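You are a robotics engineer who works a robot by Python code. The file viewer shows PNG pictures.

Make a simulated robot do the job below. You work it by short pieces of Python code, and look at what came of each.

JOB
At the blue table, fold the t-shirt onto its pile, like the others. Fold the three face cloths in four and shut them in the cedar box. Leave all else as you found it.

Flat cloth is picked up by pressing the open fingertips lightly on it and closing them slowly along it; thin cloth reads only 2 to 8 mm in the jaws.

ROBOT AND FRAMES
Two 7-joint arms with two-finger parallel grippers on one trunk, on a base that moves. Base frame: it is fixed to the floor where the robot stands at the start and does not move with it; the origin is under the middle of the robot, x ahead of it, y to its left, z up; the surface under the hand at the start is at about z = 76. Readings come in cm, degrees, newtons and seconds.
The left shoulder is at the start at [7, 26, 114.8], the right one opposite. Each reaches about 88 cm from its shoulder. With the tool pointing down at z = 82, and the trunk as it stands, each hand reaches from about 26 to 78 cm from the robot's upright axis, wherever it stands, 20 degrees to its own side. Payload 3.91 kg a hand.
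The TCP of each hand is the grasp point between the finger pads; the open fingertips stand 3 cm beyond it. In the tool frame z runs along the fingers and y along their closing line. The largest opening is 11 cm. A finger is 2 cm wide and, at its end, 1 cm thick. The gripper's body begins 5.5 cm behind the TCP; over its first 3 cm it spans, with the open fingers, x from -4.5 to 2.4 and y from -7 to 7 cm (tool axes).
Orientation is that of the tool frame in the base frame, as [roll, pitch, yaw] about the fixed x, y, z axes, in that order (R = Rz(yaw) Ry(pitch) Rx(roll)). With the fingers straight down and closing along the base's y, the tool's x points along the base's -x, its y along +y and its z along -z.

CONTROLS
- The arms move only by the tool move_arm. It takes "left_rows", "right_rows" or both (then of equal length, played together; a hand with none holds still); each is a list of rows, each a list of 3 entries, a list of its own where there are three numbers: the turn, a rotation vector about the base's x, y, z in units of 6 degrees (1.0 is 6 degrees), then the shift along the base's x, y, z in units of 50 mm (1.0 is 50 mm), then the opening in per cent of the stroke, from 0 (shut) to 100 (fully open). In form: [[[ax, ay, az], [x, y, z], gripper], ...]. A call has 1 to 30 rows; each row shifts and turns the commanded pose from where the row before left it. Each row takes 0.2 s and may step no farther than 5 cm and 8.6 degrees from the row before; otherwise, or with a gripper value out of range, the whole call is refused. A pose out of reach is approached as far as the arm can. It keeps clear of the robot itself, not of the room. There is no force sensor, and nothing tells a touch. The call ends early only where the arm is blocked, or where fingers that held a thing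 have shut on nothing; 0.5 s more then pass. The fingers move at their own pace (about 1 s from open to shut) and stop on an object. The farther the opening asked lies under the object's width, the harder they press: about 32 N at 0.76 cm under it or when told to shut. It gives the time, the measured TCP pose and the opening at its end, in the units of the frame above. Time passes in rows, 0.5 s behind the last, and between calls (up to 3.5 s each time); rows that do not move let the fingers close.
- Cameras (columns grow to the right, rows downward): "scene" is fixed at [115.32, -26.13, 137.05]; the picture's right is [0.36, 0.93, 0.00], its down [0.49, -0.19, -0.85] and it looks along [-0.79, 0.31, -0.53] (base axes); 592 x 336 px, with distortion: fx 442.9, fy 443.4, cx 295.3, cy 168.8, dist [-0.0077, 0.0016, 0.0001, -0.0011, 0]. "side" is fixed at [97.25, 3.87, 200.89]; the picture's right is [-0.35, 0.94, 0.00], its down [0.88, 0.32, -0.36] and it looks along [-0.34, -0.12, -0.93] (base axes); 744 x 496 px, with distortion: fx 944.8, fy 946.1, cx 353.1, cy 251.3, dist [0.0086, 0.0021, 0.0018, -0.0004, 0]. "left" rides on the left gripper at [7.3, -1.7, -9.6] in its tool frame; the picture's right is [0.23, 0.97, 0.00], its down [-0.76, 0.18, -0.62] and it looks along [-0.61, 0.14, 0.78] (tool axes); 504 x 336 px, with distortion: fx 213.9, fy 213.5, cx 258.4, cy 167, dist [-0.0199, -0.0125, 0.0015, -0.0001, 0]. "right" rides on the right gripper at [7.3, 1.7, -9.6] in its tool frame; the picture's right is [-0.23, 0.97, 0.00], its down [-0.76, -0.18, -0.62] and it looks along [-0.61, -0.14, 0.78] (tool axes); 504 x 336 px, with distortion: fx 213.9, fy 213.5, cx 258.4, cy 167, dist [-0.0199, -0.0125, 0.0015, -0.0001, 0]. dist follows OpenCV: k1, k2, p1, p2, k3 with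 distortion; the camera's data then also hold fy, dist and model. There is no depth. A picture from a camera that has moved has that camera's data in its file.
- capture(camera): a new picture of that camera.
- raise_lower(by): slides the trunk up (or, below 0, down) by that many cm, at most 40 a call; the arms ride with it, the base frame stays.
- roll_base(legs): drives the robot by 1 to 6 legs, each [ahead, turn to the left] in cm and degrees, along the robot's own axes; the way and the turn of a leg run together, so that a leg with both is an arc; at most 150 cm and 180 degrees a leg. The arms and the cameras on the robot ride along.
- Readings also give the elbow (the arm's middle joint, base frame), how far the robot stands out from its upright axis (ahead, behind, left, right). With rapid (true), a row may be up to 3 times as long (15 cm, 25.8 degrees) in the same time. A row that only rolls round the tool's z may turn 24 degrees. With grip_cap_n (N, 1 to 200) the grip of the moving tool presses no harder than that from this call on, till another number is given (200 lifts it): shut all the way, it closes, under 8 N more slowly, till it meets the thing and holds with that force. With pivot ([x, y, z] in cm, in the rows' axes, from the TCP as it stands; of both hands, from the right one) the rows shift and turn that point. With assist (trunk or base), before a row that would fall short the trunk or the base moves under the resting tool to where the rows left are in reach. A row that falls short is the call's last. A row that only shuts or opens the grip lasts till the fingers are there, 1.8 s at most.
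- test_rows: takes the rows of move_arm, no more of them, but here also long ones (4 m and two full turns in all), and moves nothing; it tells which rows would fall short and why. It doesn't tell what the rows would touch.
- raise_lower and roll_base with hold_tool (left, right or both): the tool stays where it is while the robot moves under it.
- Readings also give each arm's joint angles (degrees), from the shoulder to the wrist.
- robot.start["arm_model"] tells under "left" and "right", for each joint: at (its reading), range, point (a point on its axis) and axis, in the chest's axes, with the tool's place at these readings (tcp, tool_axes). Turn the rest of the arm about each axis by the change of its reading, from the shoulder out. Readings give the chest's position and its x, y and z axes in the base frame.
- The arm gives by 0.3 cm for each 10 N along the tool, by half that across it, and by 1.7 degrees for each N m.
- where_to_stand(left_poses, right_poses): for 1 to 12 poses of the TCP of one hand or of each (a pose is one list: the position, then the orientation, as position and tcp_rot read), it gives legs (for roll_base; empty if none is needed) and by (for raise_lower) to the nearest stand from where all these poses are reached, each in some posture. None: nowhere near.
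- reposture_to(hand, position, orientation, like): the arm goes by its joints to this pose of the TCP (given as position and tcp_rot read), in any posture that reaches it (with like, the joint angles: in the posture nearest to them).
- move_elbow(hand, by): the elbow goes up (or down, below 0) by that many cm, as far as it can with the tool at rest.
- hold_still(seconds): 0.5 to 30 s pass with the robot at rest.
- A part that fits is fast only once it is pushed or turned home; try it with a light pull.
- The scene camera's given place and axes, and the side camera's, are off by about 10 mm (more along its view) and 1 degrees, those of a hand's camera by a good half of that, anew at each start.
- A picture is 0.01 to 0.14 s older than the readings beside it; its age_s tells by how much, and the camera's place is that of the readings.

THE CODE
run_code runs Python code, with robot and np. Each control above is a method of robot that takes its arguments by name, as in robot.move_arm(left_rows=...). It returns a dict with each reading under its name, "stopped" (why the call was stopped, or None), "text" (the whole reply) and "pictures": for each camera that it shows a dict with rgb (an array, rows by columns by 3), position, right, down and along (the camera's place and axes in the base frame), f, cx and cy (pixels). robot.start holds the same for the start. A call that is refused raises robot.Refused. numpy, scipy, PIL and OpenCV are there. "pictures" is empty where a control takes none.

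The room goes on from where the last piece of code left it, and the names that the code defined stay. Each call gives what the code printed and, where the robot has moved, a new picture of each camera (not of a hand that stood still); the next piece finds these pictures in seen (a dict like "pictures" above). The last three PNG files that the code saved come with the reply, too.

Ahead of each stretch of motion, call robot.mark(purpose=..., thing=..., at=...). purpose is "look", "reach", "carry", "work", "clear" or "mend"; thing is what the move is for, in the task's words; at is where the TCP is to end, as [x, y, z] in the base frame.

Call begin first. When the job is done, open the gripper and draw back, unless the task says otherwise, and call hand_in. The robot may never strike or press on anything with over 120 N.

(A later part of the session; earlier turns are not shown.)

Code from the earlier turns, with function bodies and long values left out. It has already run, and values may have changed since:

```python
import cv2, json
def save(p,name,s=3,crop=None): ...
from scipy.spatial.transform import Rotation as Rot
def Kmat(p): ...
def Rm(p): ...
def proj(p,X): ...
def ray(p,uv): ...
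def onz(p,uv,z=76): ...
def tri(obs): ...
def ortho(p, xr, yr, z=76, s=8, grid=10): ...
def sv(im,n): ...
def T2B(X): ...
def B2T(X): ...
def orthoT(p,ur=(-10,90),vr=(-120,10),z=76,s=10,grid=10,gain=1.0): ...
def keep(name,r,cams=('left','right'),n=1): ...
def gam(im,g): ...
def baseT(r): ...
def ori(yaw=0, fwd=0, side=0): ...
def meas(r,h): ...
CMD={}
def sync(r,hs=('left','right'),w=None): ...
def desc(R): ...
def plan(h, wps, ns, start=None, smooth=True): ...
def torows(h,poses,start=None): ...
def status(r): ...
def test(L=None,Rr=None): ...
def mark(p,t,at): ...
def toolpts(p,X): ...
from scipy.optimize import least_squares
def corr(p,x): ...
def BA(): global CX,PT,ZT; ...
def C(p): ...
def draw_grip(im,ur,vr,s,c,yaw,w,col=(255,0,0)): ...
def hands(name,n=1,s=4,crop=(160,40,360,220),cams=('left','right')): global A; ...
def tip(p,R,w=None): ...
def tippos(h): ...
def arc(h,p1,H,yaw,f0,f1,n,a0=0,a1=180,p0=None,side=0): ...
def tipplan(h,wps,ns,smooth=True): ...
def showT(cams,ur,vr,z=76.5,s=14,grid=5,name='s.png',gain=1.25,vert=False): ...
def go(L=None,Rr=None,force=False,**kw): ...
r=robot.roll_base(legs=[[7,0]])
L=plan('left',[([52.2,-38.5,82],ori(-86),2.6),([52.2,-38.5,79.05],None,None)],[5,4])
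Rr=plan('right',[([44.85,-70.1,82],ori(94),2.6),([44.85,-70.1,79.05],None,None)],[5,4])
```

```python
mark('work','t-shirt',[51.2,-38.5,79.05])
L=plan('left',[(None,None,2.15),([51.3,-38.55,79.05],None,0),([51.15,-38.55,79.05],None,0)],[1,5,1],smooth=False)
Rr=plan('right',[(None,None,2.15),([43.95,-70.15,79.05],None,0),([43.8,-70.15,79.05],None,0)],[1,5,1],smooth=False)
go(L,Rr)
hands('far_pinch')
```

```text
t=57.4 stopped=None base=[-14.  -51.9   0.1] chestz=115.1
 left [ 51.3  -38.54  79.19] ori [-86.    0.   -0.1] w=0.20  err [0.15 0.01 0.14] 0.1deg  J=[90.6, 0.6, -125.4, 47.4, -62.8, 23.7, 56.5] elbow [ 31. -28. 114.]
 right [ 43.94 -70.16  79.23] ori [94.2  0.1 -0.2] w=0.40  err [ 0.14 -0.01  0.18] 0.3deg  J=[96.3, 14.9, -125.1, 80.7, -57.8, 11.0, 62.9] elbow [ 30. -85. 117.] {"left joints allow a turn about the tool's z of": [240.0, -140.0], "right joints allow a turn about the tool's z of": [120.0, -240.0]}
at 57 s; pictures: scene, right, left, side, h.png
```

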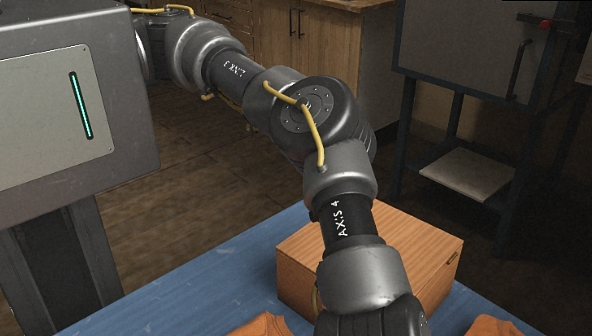

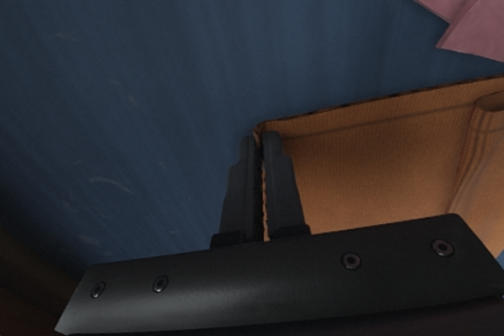

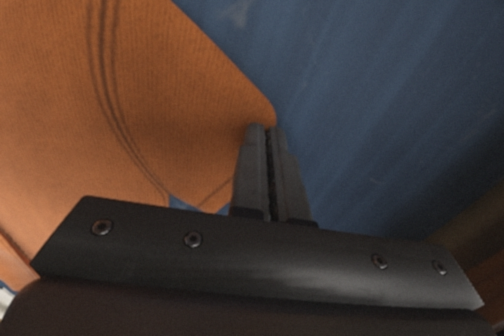

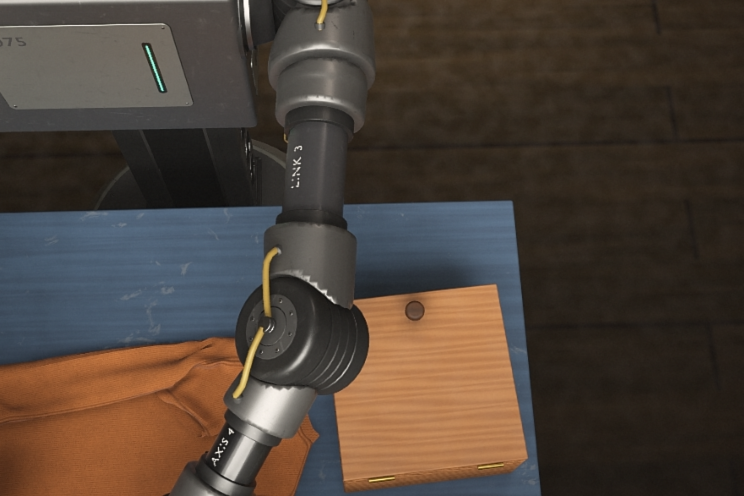

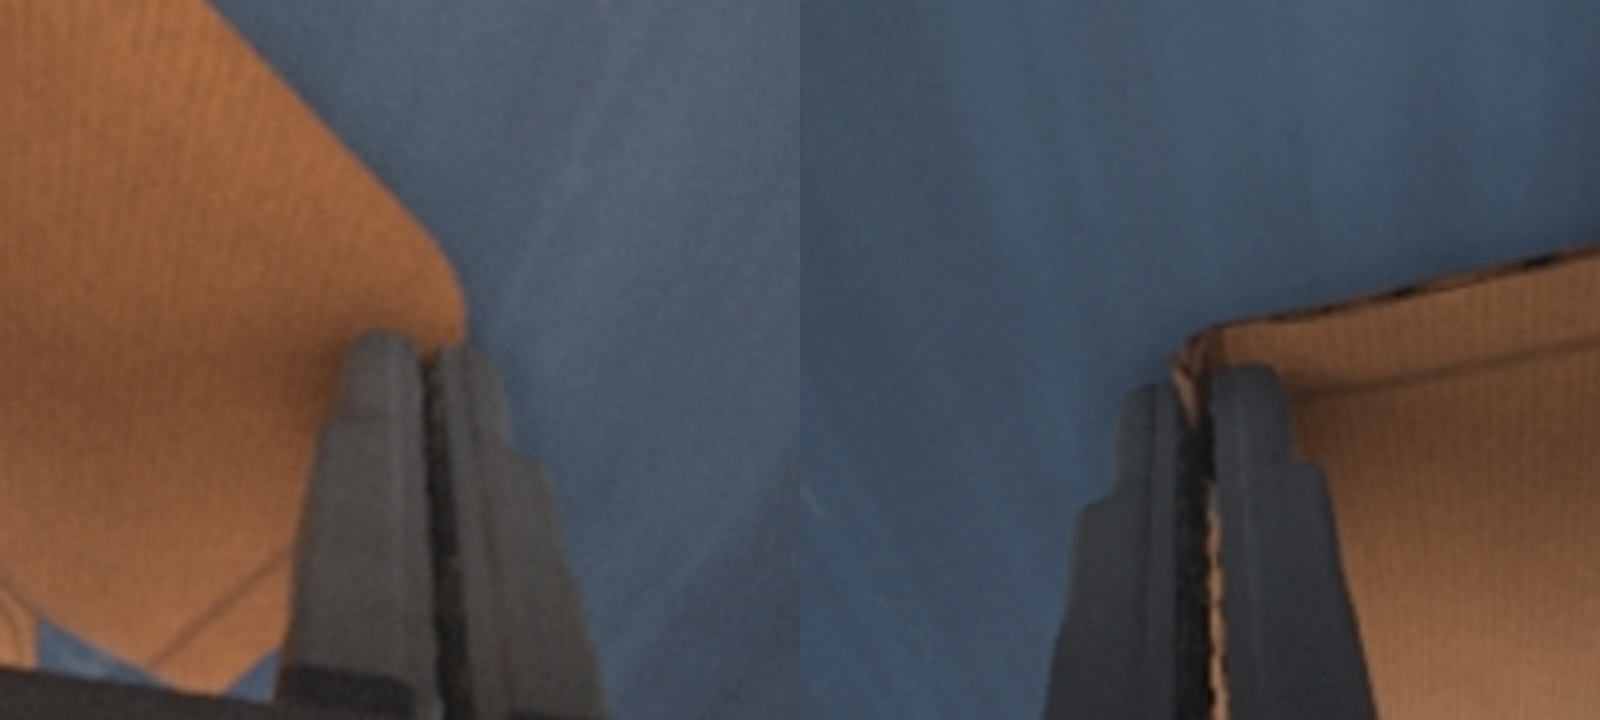

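```python
pl0=tippos('left');pr0=tippos('right')
aL=dict(p1=[24.4,-40.7,78.2],H=11.5,yaw=-86,f0=0,f1=32,p0=pl0)
aR=dict(p1=[36.6,-70.75,77.5],H=3.0,yaw=94,f0=0,f1=32,p0=pr0)
mark('work','t-shirt',[22.8,-40.7,80.7])
go(arc('left',n=18,**aL),arc('right',n=18,**aR))
A=keep('far_over',r,('left','right','side'))
showT(['left','right'],(12,60),(-80,-25),s=14,gain=1.1,name='r.png')
showT(['side'],(12,45),(-75,-25),s=18,gain=1.0)
```

```text
t=62.1 stopped=None base=[-14.  -51.9   0.1] chestz=115.1
 left [ 22.99 -40.69  80.68] ori [-85.8  31.7   0.1] w=0.20  err [ 0.18  0.01 -0.06] 0.4deg  J=[99.8, -20.7, -140.8, 139.9, -78.4, -45.3, 169.6] elbow [ 27. -41. 119.]
 right [ 35.24 -70.76  79.97] ori [93.9 31.9 -0. ] w=0.38  err [ 0.23 -0.01 -0.07] 0.2deg  J=[94.4, 21.4, -125.3, 122.6, -63.3, -45.5, 94.3] elbow [ 29. -90. 116.] {"left joints allow a turn about the tool's z of": [340.0, 0.0], "right joints allow a turn about the tool's z of": [80.0, -270.0]}
at 62 s; pictures: scene, right, left, side, r.png, s.png
```

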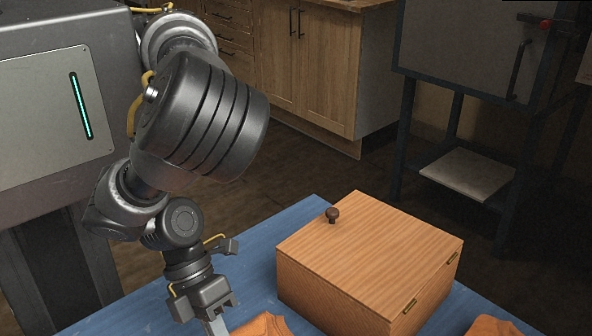

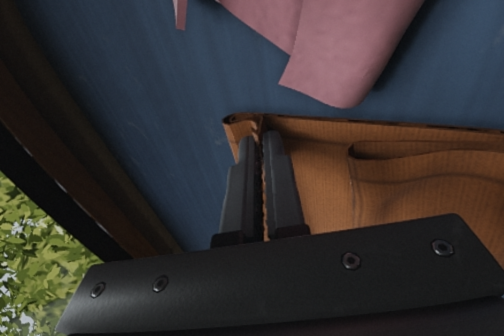

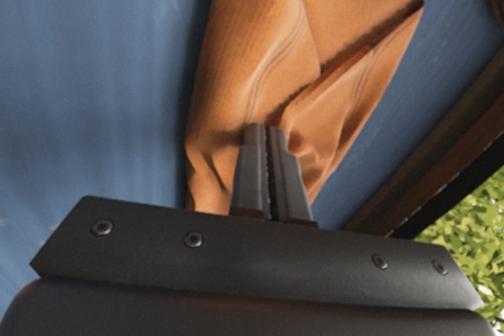

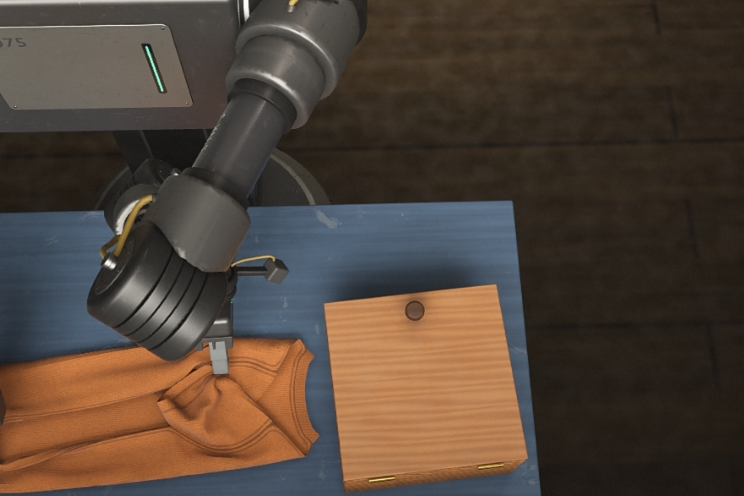

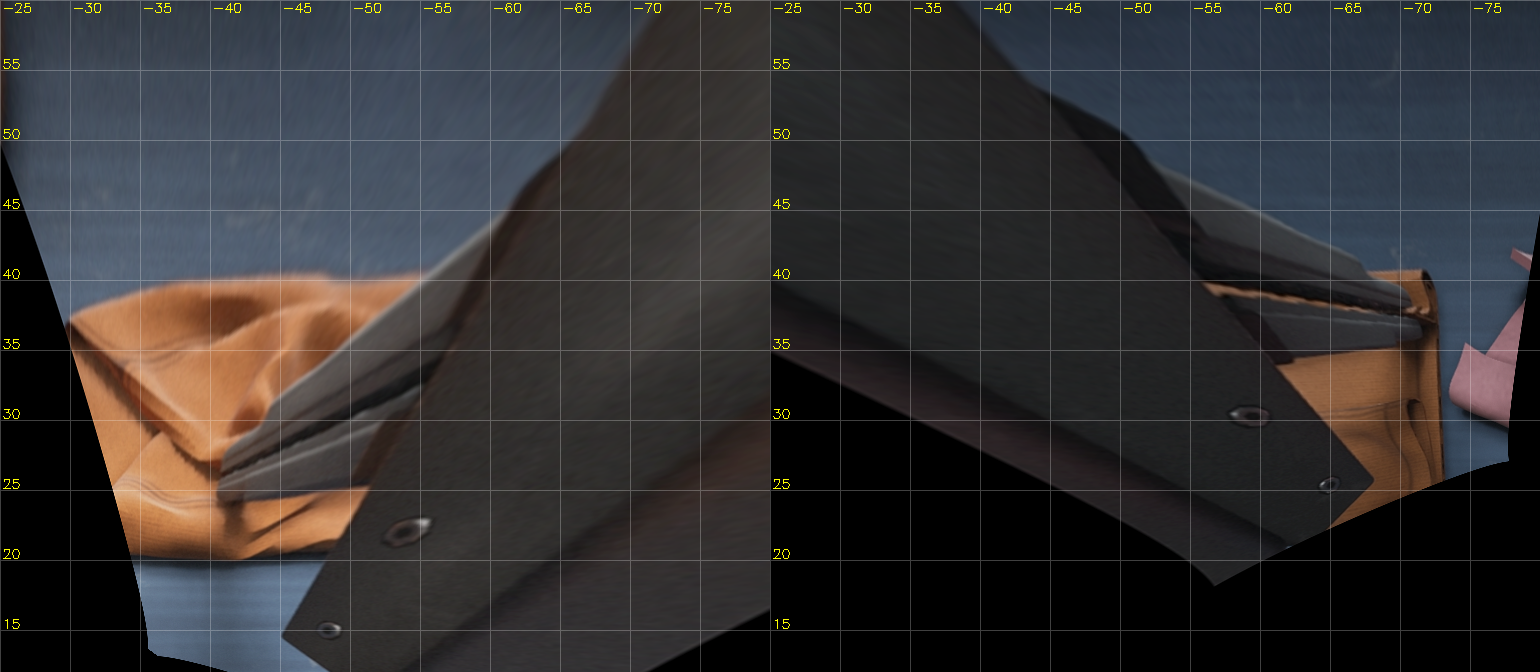

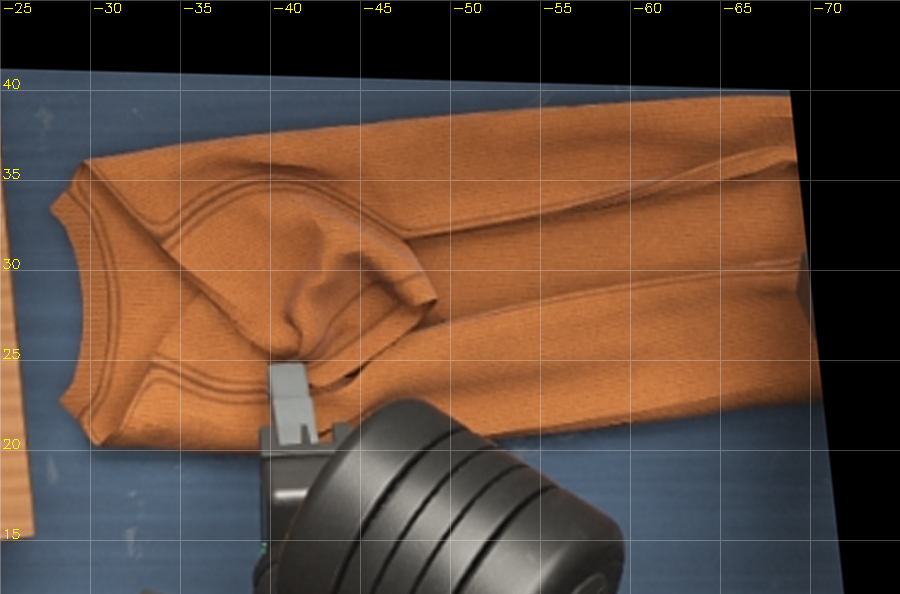

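```python
mark('clear','t-shirt',[26,-40,88])
L=tipplan('left',[([24.2,-40.7,78.6],ori(-86,30),1.8),([23.0,-40.8,78.7],ori(-86,20),2.8),([21.5,-40.8,79.0],ori(-86,8),2.8),([26,-40,84],ori(-105,0),4),([34,-39,88],ori(-135,0),5)],[2,3,3,4,5])
Rr=tipplan('right',[([36.4,-70.75,77.9],ori(94,30),1.8),([35.2,-70.8,77.9],ori(94,20),2.8),([32,-71,77.8],ori(94,8),2.8),([33,-69,84],ori(75,0),4),([37,-66,88],ori(45,0),5)],[2,3,3,4,5])
go(L,Rr)
A=keep('far_done',r,('left','right','side'))
showT(['side'],(12,45),(-75,-25),s=18,gain=1.0)
```

```text
t=66.3 stopped=None base=[-14.  -51.9   0.1] chestz=115.1
 left [ 34.15 -38.99  90.94] ori [-1.351e+02  2.000e-01 -1.000e-01] w=5.06  err [ 0.15  0.01 -0.06] 0.2deg  J=[113.9, 15.2, -122.2, 110.7, -58.4, 12.8, 47.6] elbow [ 28. -19. 129.]
 right [ 37.21 -66.04  90.88] ori [45.2 -0.3  0.1] w=5.09  err [ 0.21 -0.04 -0.12] 0.4deg  J=[106.1, 17.9, -111.2, 101.8, -71.0, 11.9, 127.7] elbow [ 28. -87. 124.] {"left joints allow a turn about the tool's z of": [220.0, -130.0], "right joints allow a turn about the tool's z of": [40.0, -310.0]}
at 66 s; pictures: scene, right, left, side, s.png
```

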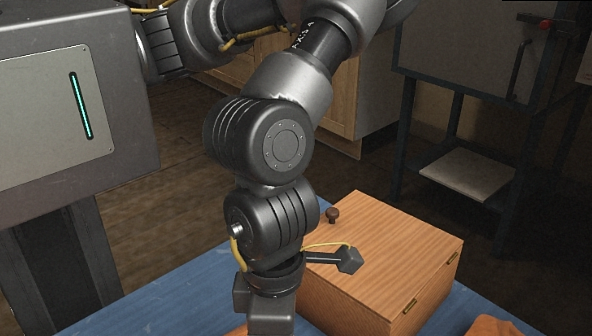

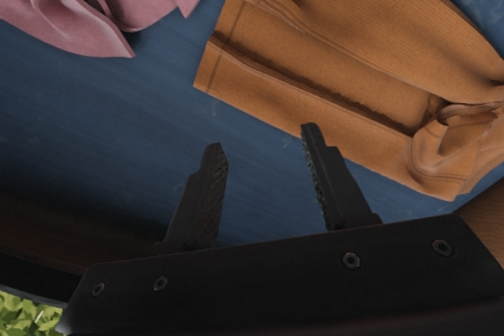

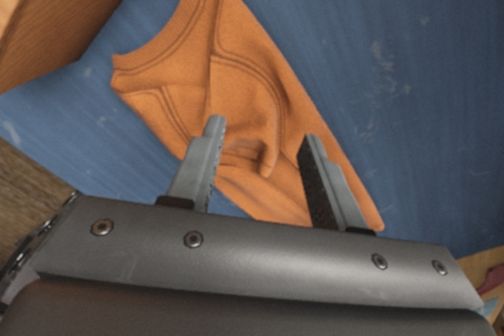

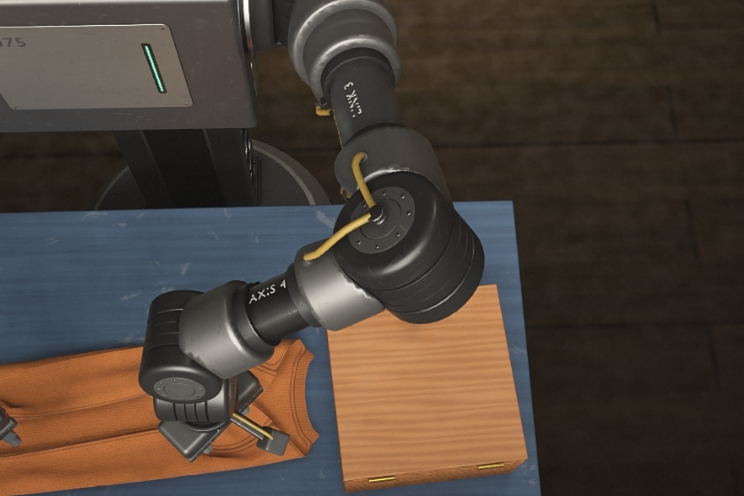

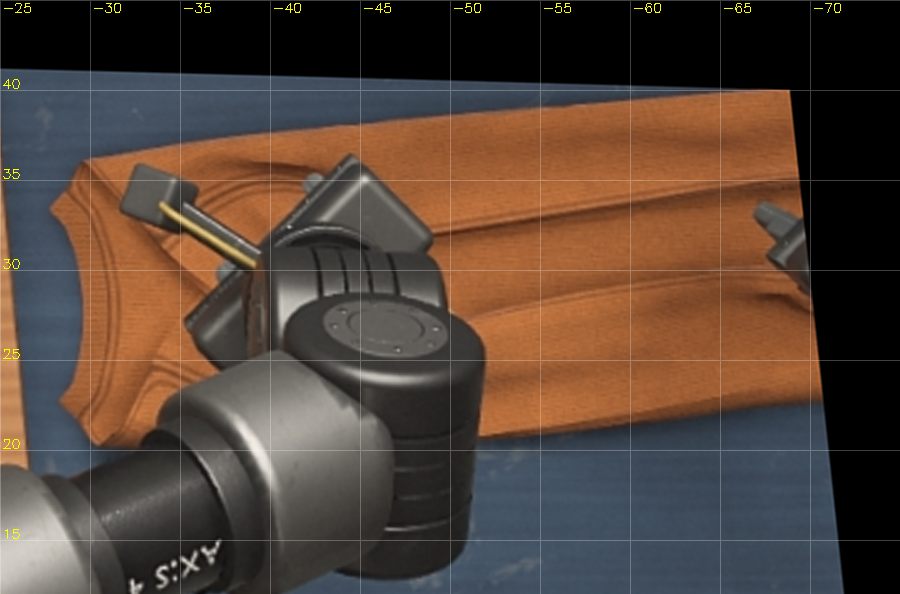

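```python
showT(['left','right'],(12,48),(-80,-25),s=14,gain=1.1,name='r.png',z=76.7)
AM=robot.start['arm_model']
def fk(h,q):
    m=AM[h]; R=np.eye(3); t=np.zeros(3); pts=[];axs=[]
    for i in range(7):
        p=R@np.array(m['point'][i])+t; a=R@np.array(m['axis'][i]); a/=np.linalg.norm(a); pts.append(p);axs.append(a)
        Ri=Rot.from_rotvec(a*np.radians(q[i]-m['at'][i])).as_matrix()
        R=Ri@R; t=Ri@(t-p)+p
    return R@np.array(m['tcp'])+t, R@np.array(m['tool_axes']).T, np.array(pts),np.array(axs)
def chestT(b,z=114.8): return np.array([b[0],b[1],z]),Rot.from_euler('z',b[2],degrees=True).as_matrix()
def ik(h,p,R,b,q0,z=114.8,it=80):
    c,Rc=chestT(b,z); pt=Rc.T@(np.array(p)-c); Rt=Rc.T@R.as_matrix(); q=np.array(q0,float); lim=np.array(AM[h]['range'])
    for k in range(it):
        P_,R_,pts,axs=fk(h,q)
        e=np.r_[pt-P_,20*Rot.from_matrix(Rt@R_.T).as_rotvec()]
        if np.linalg.norm(e)<.03: break
        J=np.vstack([np.cross(axs,P_-pts).T,20*axs.T]); free=np.ones(7,bool)
        ee=e*min(1,6/np.linalg.norm(e))
        for _ in range(3):
            Jf=J*free; dq=np.degrees(Jf.T@np.linalg.solve(Jf@Jf.T+4*np.eye(6),ee))
            bad=((q+dq<lim[:,0]+1)&(dq<0))|((q+dq>lim[:,1]-1)&(dq>0))
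            if not (bad&free).any(): break
            free&=~bad
        q=np.clip(q+dq,lim[:,0]+1,lim[:,1]-1)
    return q,np.linalg.norm(e),pts@Rc.T+c
for h in('left','right'):
    P_,R_,pts,axs=fk(h,r[h+'_joint angles']); c,Rc=chestT(baseT(r),r['chest position'][2]); print(Rc@P_+c,meas(r,h)[0],desc(Rot.from_matrix(Rc@R_)))
def chain(h,seq,q0=None,z=114.8,pr=True):
    q=np.array(r[h+'_joint angles']) if q0 is None else q0; out=[]
    for (p,R,w),b in seq:
        q,e,pts=ik(h,p,R,b,q,z); out.append((q,e,pts))
        if pr: print(h,np.round(p,1),desc(R),b,'err %.1f'%e,np.round(q).astype(int),'elb',np.round(pts[3]).astype(int))
    return out
b=(-29,-52,0);b2=(-46,-52,0);b3=(-4,-35,35)
sL=[(tip([29,-38.5,76.6],ori(-175),5),b),(tip([17,-42,76.6],ori(-130),5),b),(tip([5,-52,76.6],ori(-90),5),b),(tip([37,-45,76.3],ori(-90),5),b),(tip([27,-45,94],ori(-90,15),5),b),(tip([0,-45,78],ori(-90,45),5),b2),(tip([-.3,-45,76.5],ori(-90,80,-12),5),b2),(tip([5,-45,102],ori(-90,0),5),b2),(tip([48.5,-24,100],ori(0,10),5),b3),(tip([48.5,-6.5,80.5],ori(0,10,-15),5),b3)]
sR=[(tip([31.5,-65,76.2],ori(5),5),b),(tip([31,-60,76.2],ori(50),5),b),(tip([32,-52,76.2],ori(90),5),b),(tip([37,-59,76.3],ori(90),5),b),(tip([27,-59,94],ori(90,15),5),b),(tip([0,-59,78],ori(90,45),5),b2),(tip([-.3,-59,76.5],ori(90,80,12),5),b2),(tip([5,-59,102],ori(90,0),5),b2),(tip([62,-24,100],ori(180,0),5),b3),(tip([62,-6.5,80.5],ori(180,0,0),5),b3)]
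oL=chain('left',sL);oR=chain('right',sR)
```

```text
[ 34.32623657 -38.52960142  90.98964419] [ 34.1483469  -38.98889829  90.94      ] [-1.349e+02  2.000e-01 -1.000e-01]
[ 37.49292944 -65.5763684   90.97364383] [ 37.2062774  -66.04429999  90.88      ] [45.4 -0.1  0.2]
left [ 29.  -38.5  79.6] [-175.   -0.    0.] (-29, -52, 0) err 0.0 [ 101    6 -135   81  -48   17   -8] elb [ 16 -24 120]
left [ 17.  -42.   79.6] [-130.   -0.    0.] (-29, -52, 0) err 0.0 [  98   10 -123  107  -58    0   54] elb [ 16 -22 119]
left [  5.  -52.   79.6] [-90.  -0.   0.] (-29, -52, 0) err 0.0 [  94   -7 -114  117  -66   -7  121] elb [ 15 -33 116]
left [ 37.  -45.   79.3] [-90.  -0.   0.] (-29, -52, 0) err 0.0 [  90  -11 -135   36  -60   35   57] elb [ 15 -36 113]
left [ 26.2 -45.   96.9] [-90.  15.   0.] (-29, -52, 0) err 0.0 [ 109   10 -104   99  -77    2   89] elb [ 14 -23 127]
left [ -2.1 -45.   80.1] [-90.  45.   0.] (-46, -52, 0) err 1.6 [  97  -15 -136  125  -81  -49  150] elb [ -3 -38 117]
left [ -3.2 -44.6  77. ] [-90.  80. -12.] (-46, -52, 0) err 12.8 [  90  -15 -136  116  -81  -63  150] elb [ -3 -38 113]
left [  5. -45. 105.] [-90.  -0.   0.] (-46, -52, 0) err 0.0 [ 126    7 -113   96  -69   33   87] elb [ -7 -24 136]
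left [ 48. -24. 103.] [ 0. 10.  0.] (-4, -35, 35) err 4.9 [ 119  -15 -103   80  -57   20  158] elb [ 20  -2 131]
left [48.  -5.7 83.4] [  0.  10. -15.] (-4, -35, 35) err 0.0 [  96   -6 -121   64  -45   24  135] elb [ 21   7 117]
right [ 31.5 -65.   79.2] [ 5. -0.  0.] (-29, -52, 0) err 0.0 [  91    8 -115   67  -67   10  146] elb [ 16 -81 114]
right [ 31.  -60.   79.2] [50. -0.  0.] (-29, -52, 0) err 0.0 [  94    1 -123   66  -60   17  109] elb [ 16 -76 116]
right [ 32.  -52.   79.2] [90. -0.  0.] (-29, -52, 0) err 0.0 [  95  -14 -135   52  -53   30   75] elb [ 14 -66 115]
right [ 37.  -59.   79.3] [90. -0.  0.] (-29, -52, 0) err 0.0 [  93  -11 -142   42  -50   38   67] elb [ 15 -69 114]
right [ 26.2 -59.   96.9] [90. 15.  0.] (-29, -52, 0) err 0.0 [ 118    7 -117  101  -62    8   93] elb [ 12 -80 131]
right [ -2.1 -59.   80.1] [90. 45.  0.] (-46, -52, 0) err 1.3 [  98  -19 -139  125  -79  -48  153] elb [ -4 -64 118]
right [ -3.2 -59.4  77. ] [90. 80. 12.] (-46, -52, 0) err 12.8 [  94  -19 -139  118  -79  -59  153] elb [ -4 -64 115]
right [  5. -59. 105.] [90. -0.  0.] (-46, -52, 0) err 0.0 [ 128    7 -117   96  -64   35   89] elb [ -8 -80 137]
right [ 62. -24. 103.] [180.  -0.   0.] (-4, -35, 35) err 0.0 [ 130   19 -145   83  -54   41    4] elb [ 47 -44 136]
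right [62.  -6.5 83.5] [180.  -0.   0.] (-4, -35, 35) err 0.4 [  91   -9 -143   25  -61   47   -8] elb [ 43 -25 113]
at 66 s; pictures: r.png
```

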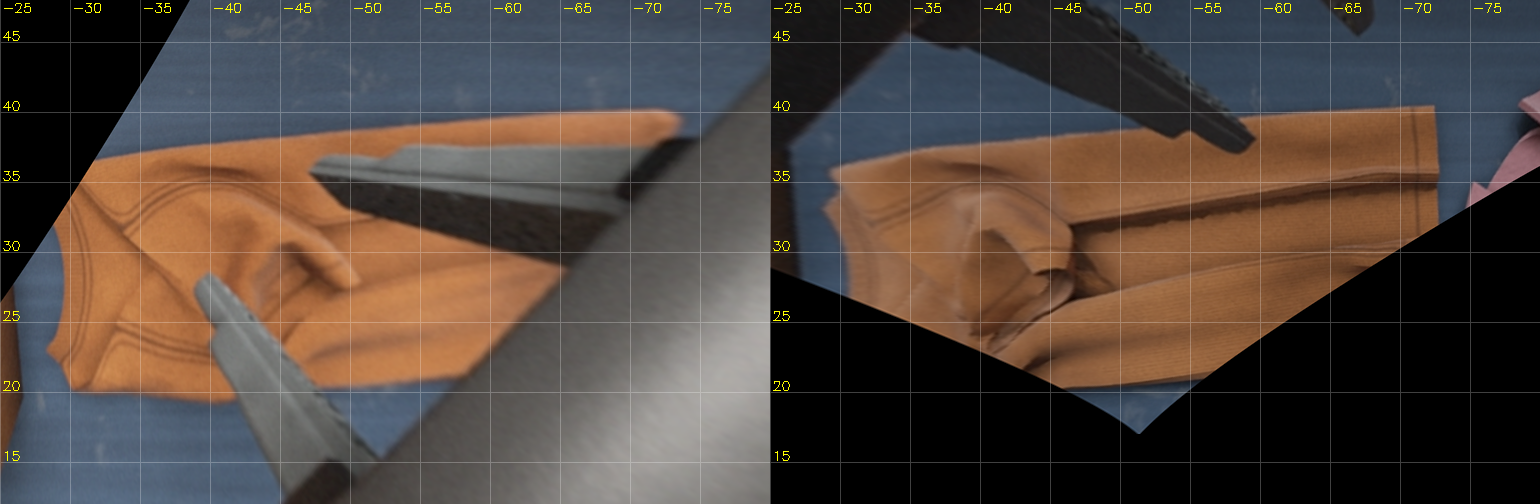

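```python
a=cv2.resize(A['left']['rgb'][0:210,150:360],None,fx=3.5,fy=3.5,interpolation=cv2.INTER_CUBIC)
b_=cv2.resize(gam(A['right']['rgb'],1.3)[70:210,364:504],(735,735),interpolation=cv2.INTER_CUBIC)
sv(np.hstack([a,b_]),'s.png')
from scipy.optimize import minimize
def ikm(h,p,R,b,z=114.8,n=12,seed=0,q0=None):
    # best joint-limit margin
    rng=np.random.default_rng(seed); lim=np.array(AM[h]['range']); c,Rc=chestT(b,z); pt=Rc.T@(np.array(p)-c); Rt=Rc.T@R.as_matrix(); out=[]
    mid=lim.mean(1);hw=(lim[:,1]-lim[:,0])/2
    def f(q):
        P_,R_,_,_=fk(h,q); return np.r_[pt-P_,20*Rot.from_matrix(Rt@R_.T).as_rotvec(),.25*((q-mid)/hw)**3]
    for k in range(n):
        qq=rng.uniform(lim[:,0]*.9+lim[:,1]*.1,lim[:,1]*.9+lim[:,0]*.1) if q0 is None else np.clip(q0,lim[:,0]+1,lim[:,1]-1)
        s=least_squares(f,qq,bounds=(lim[:,0]+.5,lim[:,1]-.5),max_nfev=60)
        e=np.linalg.norm(s.fun[:6]); out.append((e,s.x,fk(h,s.x)[2]@Rc.T+c))
        if q0 is not None: break
    return out
for bb,fw in(((-46,-52,0),45),((-46,-52,0),75),((-56,-52,0),75),((-62,-52,0),80)):
    p,R,_=tip([-.3,-45,76.5],ori(-90,fw,-12))
    seen_=[]
    for e,q,pts in ikm('left',p,R,bb,n=6)+ikm('left',p,R,bb,q0=np.array([97,-15,-136,125,-70,-49,150.])):
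        if e<.3 and not any(np.abs(q-x).max()<8 for x in seen_): seen_.append(q); print(bb,fw,np.round(q).astype(int),np.round(pts[3]).astype(int))
```

```text
(-46, -52, 0) 45 [ 32  27 -67 128 -30 -88  14] [-20 -11  86]
(-46, -52, 0) 45 [  -5  -21  -31  127   77  -64 -155] [-39 -41  80]
(-46, -52, 0) 45 [  93  -19 -146  127  -83  -64  166] [ -4 -40 114]
(-46, -52, 0) 75 [ -9   9 -53 118  49 -24 -94] [-43 -23  77]
(-56, -52, 0) 75 [  8  11 -54 106  46 -31 -81] [-42 -21  78]
(-56, -52, 0) 75 [  77    4 -133  105  -55 -100  104] [-13 -26 104]
(-62, -52, 0) 80 [ 16  11 -57  94  44 -26 -70] [-43 -21  79]
(-62, -52, 0) 80 [  81   -6 -146   92  -56  -92  120] [-18 -32 106]
at 66 s; pictures: s.png
```

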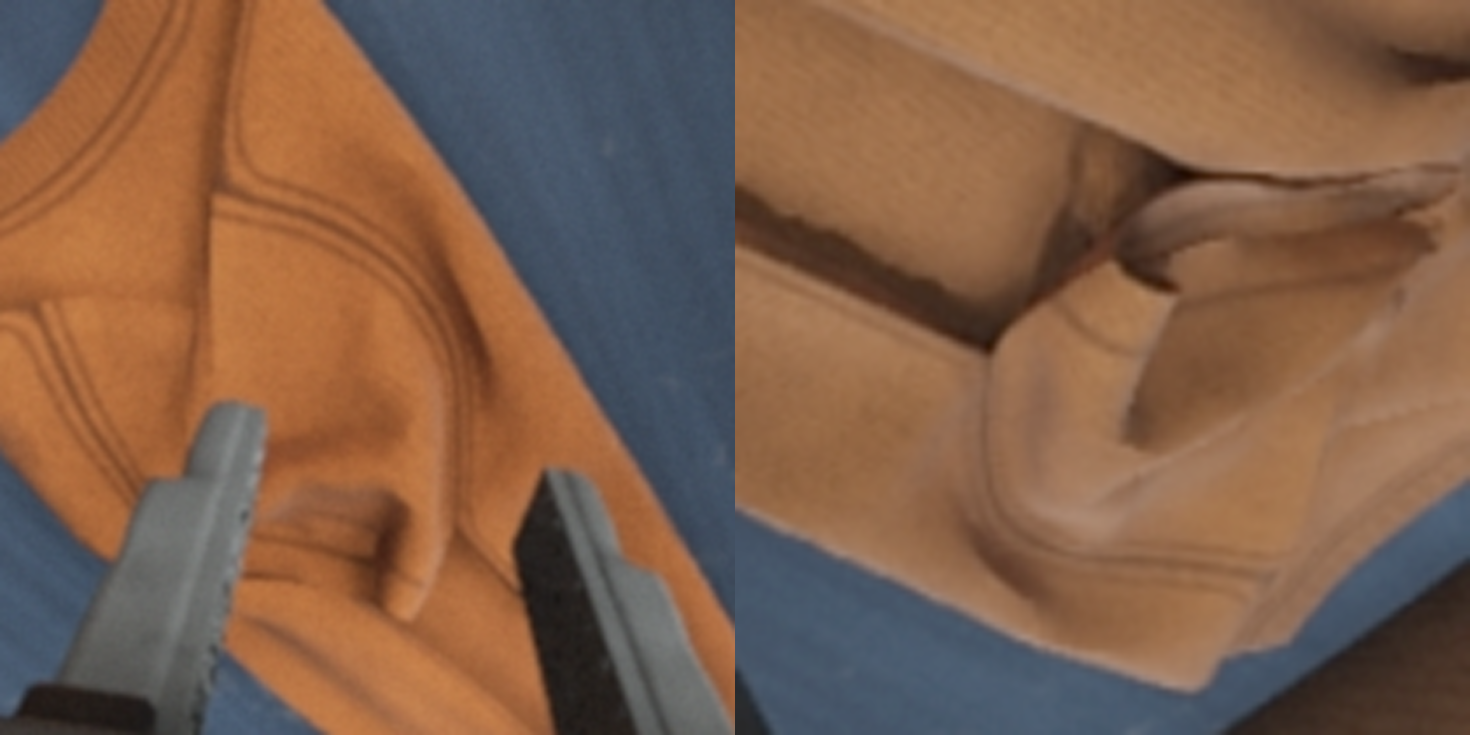

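```python
def triT(obs):
    X,e=tri([(C(p),uv) for p,uv in obs]); return np.round(B2T(X),1),e
print(triT([(A['left'],[266.2,176.8]),(A['right'],[441.7,122])]))
print(triT([(A['left'],[262.5,141]),(A['right'],[438.8,153.4])]))
print(triT([(A['left'],[212,56]),(A['right'],[466,180])]))
for bu in(-48,-54,-60):
  for z in(114.8,105):
    for fw,sp in((60,-12),(70,-12)):
        p,R,_=tip([-.3,-45,76.5],ori(-90,fw,0)); R=Rot.from_euler('z',sp,degrees=True)*R; p=tip([-.3,-45,76.5],R)[0]
        e,q,pts=ikm('left',p,R,(bu,-52,0),z=z,q0=np.array([87,-5,-136,115,-60,-69,130.]))[0]
        print(bu,z,fw,'%.2f'%e,np.round(q).astype(int),np.round(pts[3]).astype(int),np.round(pts[5]).astype(int))
```

```text
(array([ 29. , -48.3,  79.7]), [array([-0.9,  0.4]), array([-1.3,  0.6])])
(array([ 31.4, -43.8,  79.1]), [array([ 0.4, -0.2]), array([ 0.5, -0.2])])
(array([ 31.9, -33.9,  77.8]), [array([ 0.7, -0.4]), array([ 0.6, -0.2])])
-48 114.8 60 0.00 [  64   19 -109  123  -51  -96   63] [ -8 -16  98] [-19 -41  88]
-48 114.8 70 0.01 [  67   13 -122  120  -55 -107   79] [ -7 -20  99] [-21 -41  84]
-48 105 60 2.96 [ 109  -22 -145  135  -83  -61  162] [ -8 -42 114] [-16 -41  90]
-48 105 70 0.01 [  59   24  -93  135  -50 -106   46] [-10 -14  86] [-21 -41  84]
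-54 114.8 60 0.01 [  82   10 -128  115  -46  -83   79] [-10 -22 108] [-19 -41  88]
-54 114.8 70 0.01 [  78    6 -132  112  -56  -96   94] [-10 -25 105] [-21 -41  84]
-54 105 60 0.17 [ 106  -19 -146  127  -83  -64  155] [-12 -40 112] [-19 -41  88]
-54 105 70 0.00 [  73   22 -104  126  -50  -95   59] [-12 -15  94] [-21 -41  84]
-60 114.8 60 0.01 [  56   26 -104  106   31  -68  -25] [-24 -12  95] [-19 -41  88]
-60 114.8 70 0.61 [  88   -5 -146  103  -50  -83  106] [-16 -31 111] [-21 -41  84]
-60 105 60 0.01 [ 69  25 -85 116 -57 -76  48] [-20 -13  92] [-19 -41  87]
-60 105 70 0.01 [  94   10 -129  117  -45  -82   81] [-15 -22 106] [-21 -41  84]
at 66 s; pictures: none, as the robot has not moved
```

```python
mark('reach','t-shirt',[34.5,-41,81])
r=robot.roll_base(legs=[[-15,0]]); sync(r); status(r)
A=keep('strip0',r,('left','right','side'))
L=tipplan('left',[([33,-40,82.5],ori(-145),2.2),([35.0,-40.8,78.3],None,2.2)],[6,4])
Rr=tipplan('right',[([36.5,-64.5,80],ori(5),4.5),([37,-64.5,76.33],None,4.5)],[6,4])
go(L,Rr)
hands('stroke0',crop=(100,0,400,230),s=2.6)
```

```text
t=67.8 stopped=None base=[-28.8 -52.   -0.3] chestz=115.1
 left [ 19.58 -38.95  90.8 ] ori [-1.351e+02  1.000e-01 -1.000e-01] w=5.06  err [0. 0. 0.] 0.0deg  J=[113.9, 15.2, -122.2, 110.7, -58.4, 12.7, 47.7] elbow [ 13. -19. 129.]
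 right [ 22.64 -66.02  90.75] ori [45.2 -0.4  0.1] w=5.09  err [0. 0. 0.] 0.0deg  J=[106.0, 17.9, -111.2, 101.8, -71.0, 11.9, 127.7] elbow [ 14. -87. 124.] 
t=70.2 stopped=None base=[-28.8 -52.   -0.3] chestz=115.2
 left [ 34.76 -40.81  81.45] ori [-145.1    0.2    0. ] w=2.16  err [-0.24 -0.01  0.15] 0.2deg  J=[95.4, 1.1, -126.6, 58.1, -60.4, 22.9, 6.5] elbow [ 16. -28. 117.]
 right [ 36.81 -64.54  79.55] ori [ 5.3 -0.1 -0.2] w=4.50  err [-0.19 -0.04  0.22] 0.4deg  J=[88.4, -2.2, -119.9, 40.0, -68.7, 21.2, 131.2] elbow [ 16. -74. 113.] {"left joints allow a turn about the tool's z of": [190.0, -180.0], "right joints allow a turn about the tool's z of": [70.0, -320.0]}
at 70 s; pictures: scene, right, left, side, h.png
```

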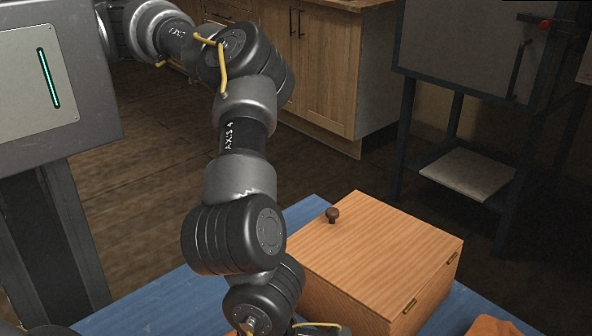

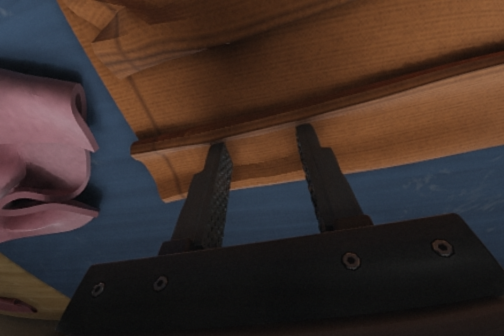

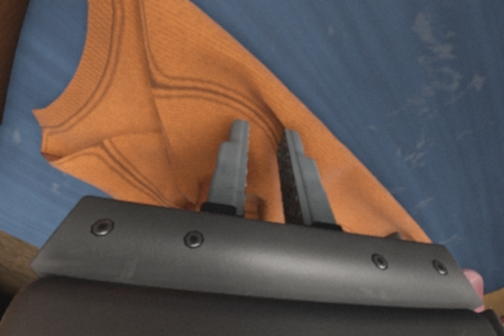

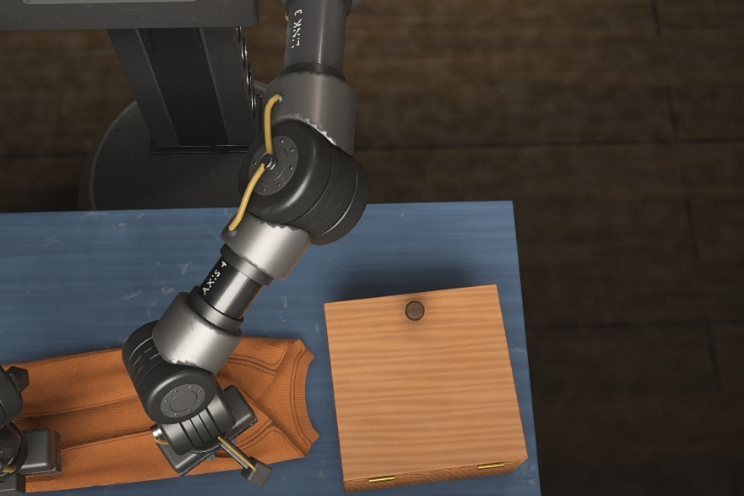

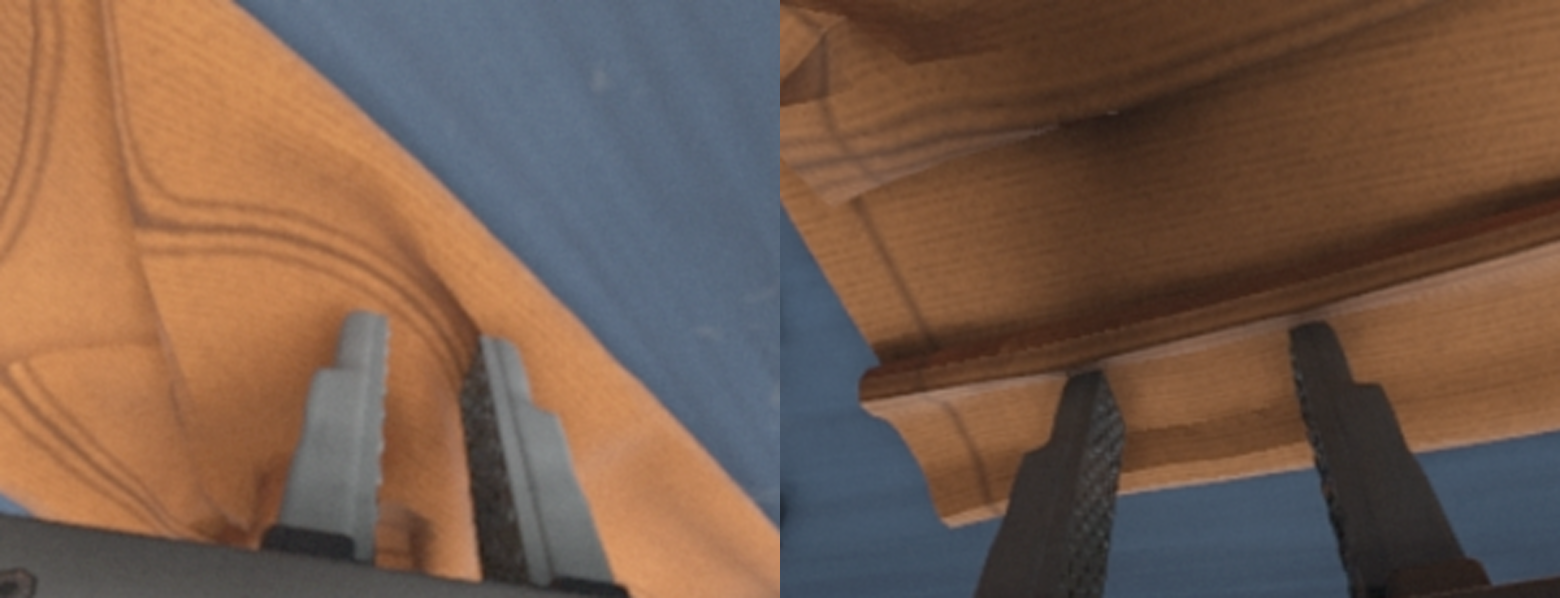

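```python
def resync(hs):
    for h in hs:
        p,R=meas(r,h); CMD[h]=(p,CMD[h][1],CMD[h][2])
resync(['left']); CMD['right']=(CMD['right'][0]+[-.2,0,.14],CMD['right'][1],CMD['right'][2])
mark('work','t-shirt',[27.5,-44.8,80.5])
L=tipplan('left',[([32,-42.3,77.8],None,2.2),([27.6,-44.7,77.55],None,2.2)],[4,6])
go(L)
A=keep('stroke1',r,('left','right','side'))
save(A['left'],'l.png',3)
```

```text
t=72.6 stopped=None base=[-28.8 -52.   -0.3] chestz=115.2
 left [ 27.68 -44.66  80.54] ori [-145.1    0.4    0. ] w=2.16  err [ 0.08  0.04 -0.01] 0.4deg  J=[95.2, 3.8, -119.5, 77.7, -62.3, 10.8, 20.4] elbow [ 16. -26. 117.]
 right [ 36.81 -64.53  79.53] ori [ 5.3 -0.1 -0.2] w=4.50  err [ 0.01 -0.03  0.06] 0.4deg  J=[88.4, -2.2, -119.9, 40.1, -68.7, 21.1, 131.3] elbow [ 16. -74. 113.] {"left joints allow a turn about the tool's z of": [210.0, -160.0]}
at 73 s; pictures: scene, left, side, l.png
```

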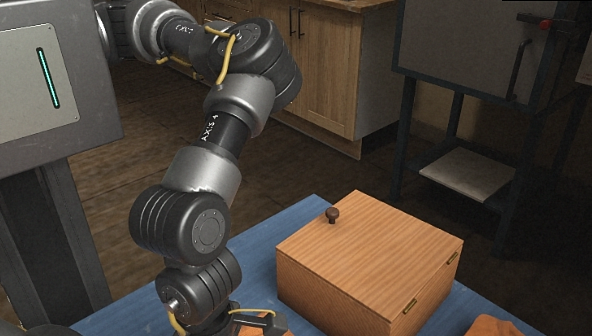

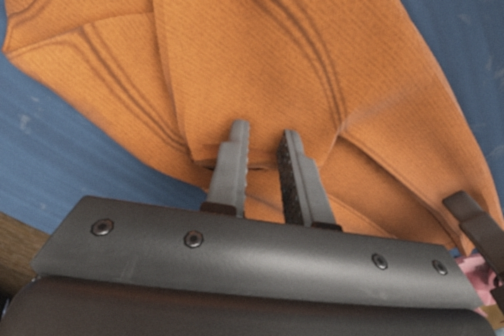

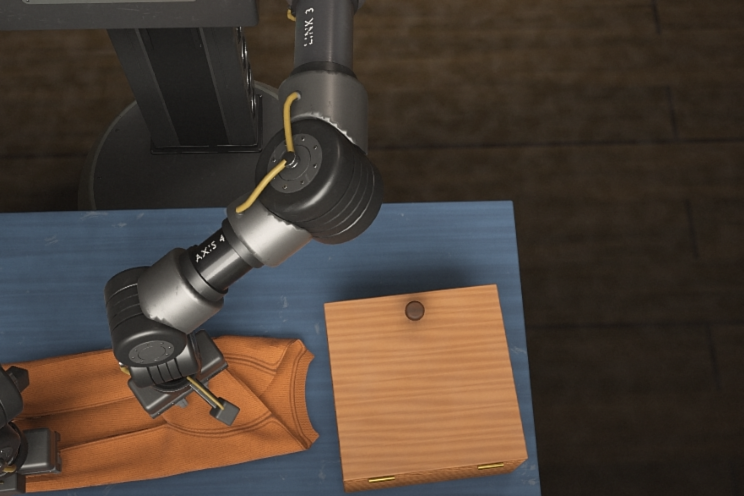

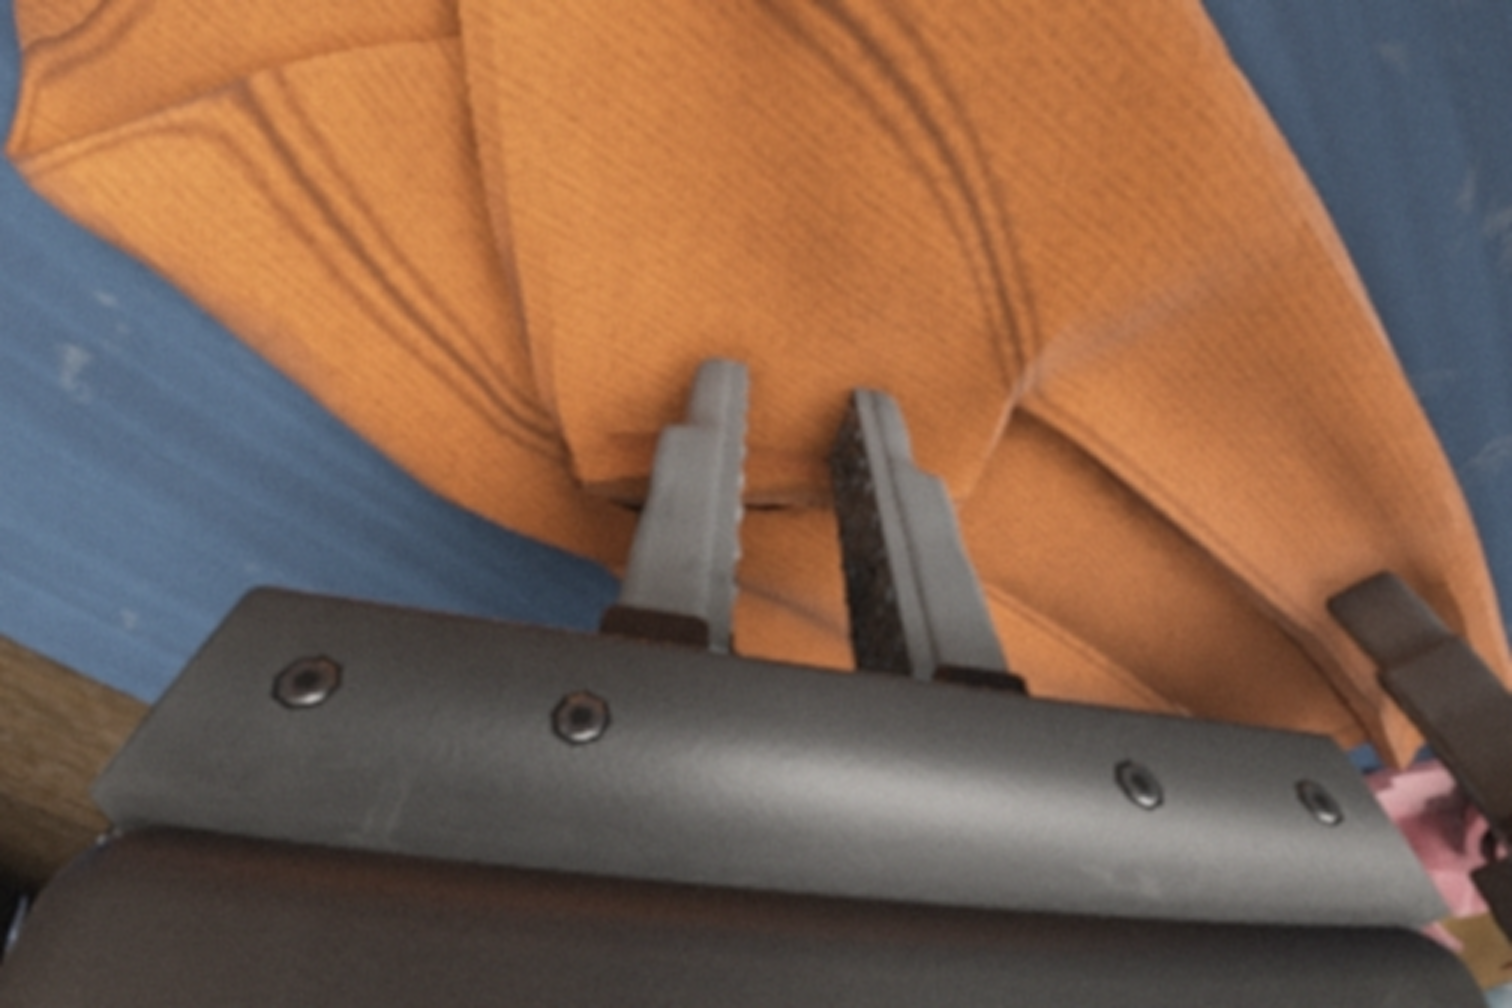

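```python
mark('reach','t-shirt',[28.5,-38.5,79.65])
L=tipplan('left',[([27.6,-43.5,79.6],ori(-152),3),([28.5,-38.7,79.0],ori(-172),5),([28.5,-38.5,76.65],ori(-175),5)],[2,3,4])
Rr=plan('right',[(CMD['right'][0]+[0,0,-.12],None,None)],[9])
go(L,Rr)
A=keep('press',r,('left','right','side'))
```

```text
t=74.7 stopped=None base=[-28.8 -52.   -0.3] chestz=115.2
 left [ 28.61 -38.52  79.65] ori [-175.1    0.2   -0.3] w=4.97  err [ 0.11 -0.02  0.  ] 0.4deg  J=[97.3, 9.9, -126.1, 81.1, -56.1, 12.0, -12.3] elbow [ 16. -22. 118.]
 right [ 36.81 -64.52  79.51] ori [ 5.3 -0.1 -0.2] w=4.50  err [ 0.01 -0.02  0.16] 0.4deg  J=[88.4, -2.2, -119.9, 40.1, -68.7, 21.2, 131.3] elbow [ 16. -74. 112.] {"left joints allow a turn about the tool's z of": [170.0, -190.0], "right joints allow a turn about the tool's z of": [70.0, -320.0]}
at 75 s; pictures: scene, left, side
```

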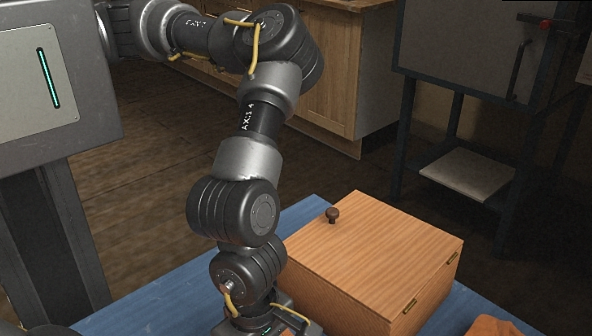

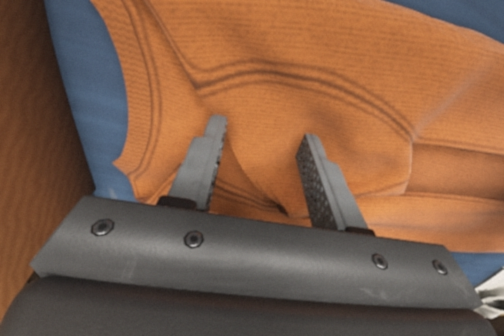

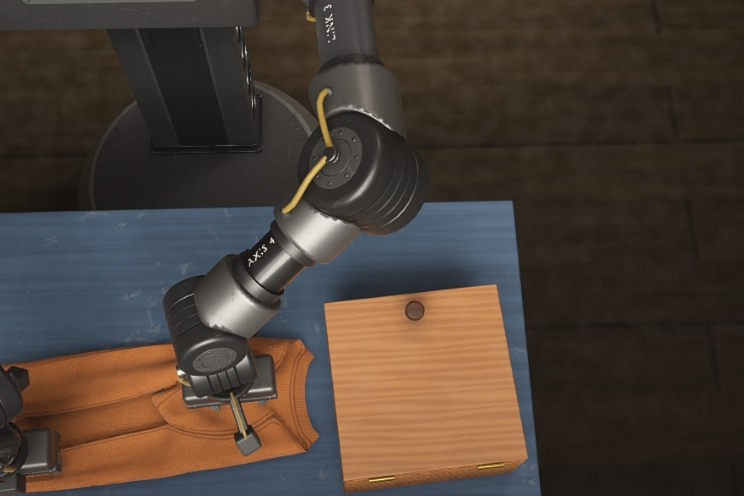

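```python
def rigid(h,c0,c1,ang,s,st,dz=0):
    p,R,w=st; Q=Rot.from_euler('z',ang*s,degrees=True)
    c0=np.r_[c0,0];c1=np.r_[c1,0]
    return (c0+(c1-c0)*s+Q.apply(p-c0)+[0,0,dz],Q*R,w)
stL=(CMD['left'][0]+[0,0,-.18],CMD['left'][1],CMD['left'][2]); stR=CMD['right']
c0=np.array([29.65,-50.0]); c1=np.array([17.3,-52.5]); ANG=85.5
def spinrows(ss): return [rigid('left',c0,c1,ANG,s,stL) for s in ss],[rigid('right',c0,c1,ANG,s,stR) for s in ss]
L,Rr=spinrows(np.linspace(0,1,12)); test(L,Rr); print(L[-1][0],Rr[-1][0])
mark('work','t-shirt',L[-1][0])
L,Rr=spinrows(np.r_[0,.015,np.linspace(.05,.4,9)])
go(L,Rr)
```

```text
right hand would fall short: row 6, 7 (row 6: joint 3 at its end (1 is at the shoulder); short by 0.8 cm and 4.0 degrees; another posture of the arm reaches the last pose; with assist the robot looks for a place from which the rows are in reach)
[  5.7452227  -52.74417533  79.47      ] [ 32.31628387 -46.50969795  79.35      ]
t=77.3 stopped=None base=[-28.8 -52.   -0.3] chestz=115.1
 left [ 17.45 -42.13  79.57] ori [-140.6    0.5    0. ] w=4.97  err [0.15 0.01 0.1 ] 0.5deg  J=[94.9, 11.5, -117.4, 105.4, -63.3, -2.5, 41.7] elbow [ 16. -21. 117.]
 right [ 38.57 -58.96  79.49] ori [39.2  0.3  0.3] w=4.50  err [-0.2   0.02  0.14] 0.4deg  J=[86.7, -16.4, -145.3, 23.9, -56.3, 45.9, 107.3] elbow [ 14. -66. 110.] {"left joints allow a turn about the tool's z of": [220.0, -130.0], "right joints allow a turn about the tool's z of": [0.0, 0.0]}
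at 77 s; pictures: scene, right, left, side
```

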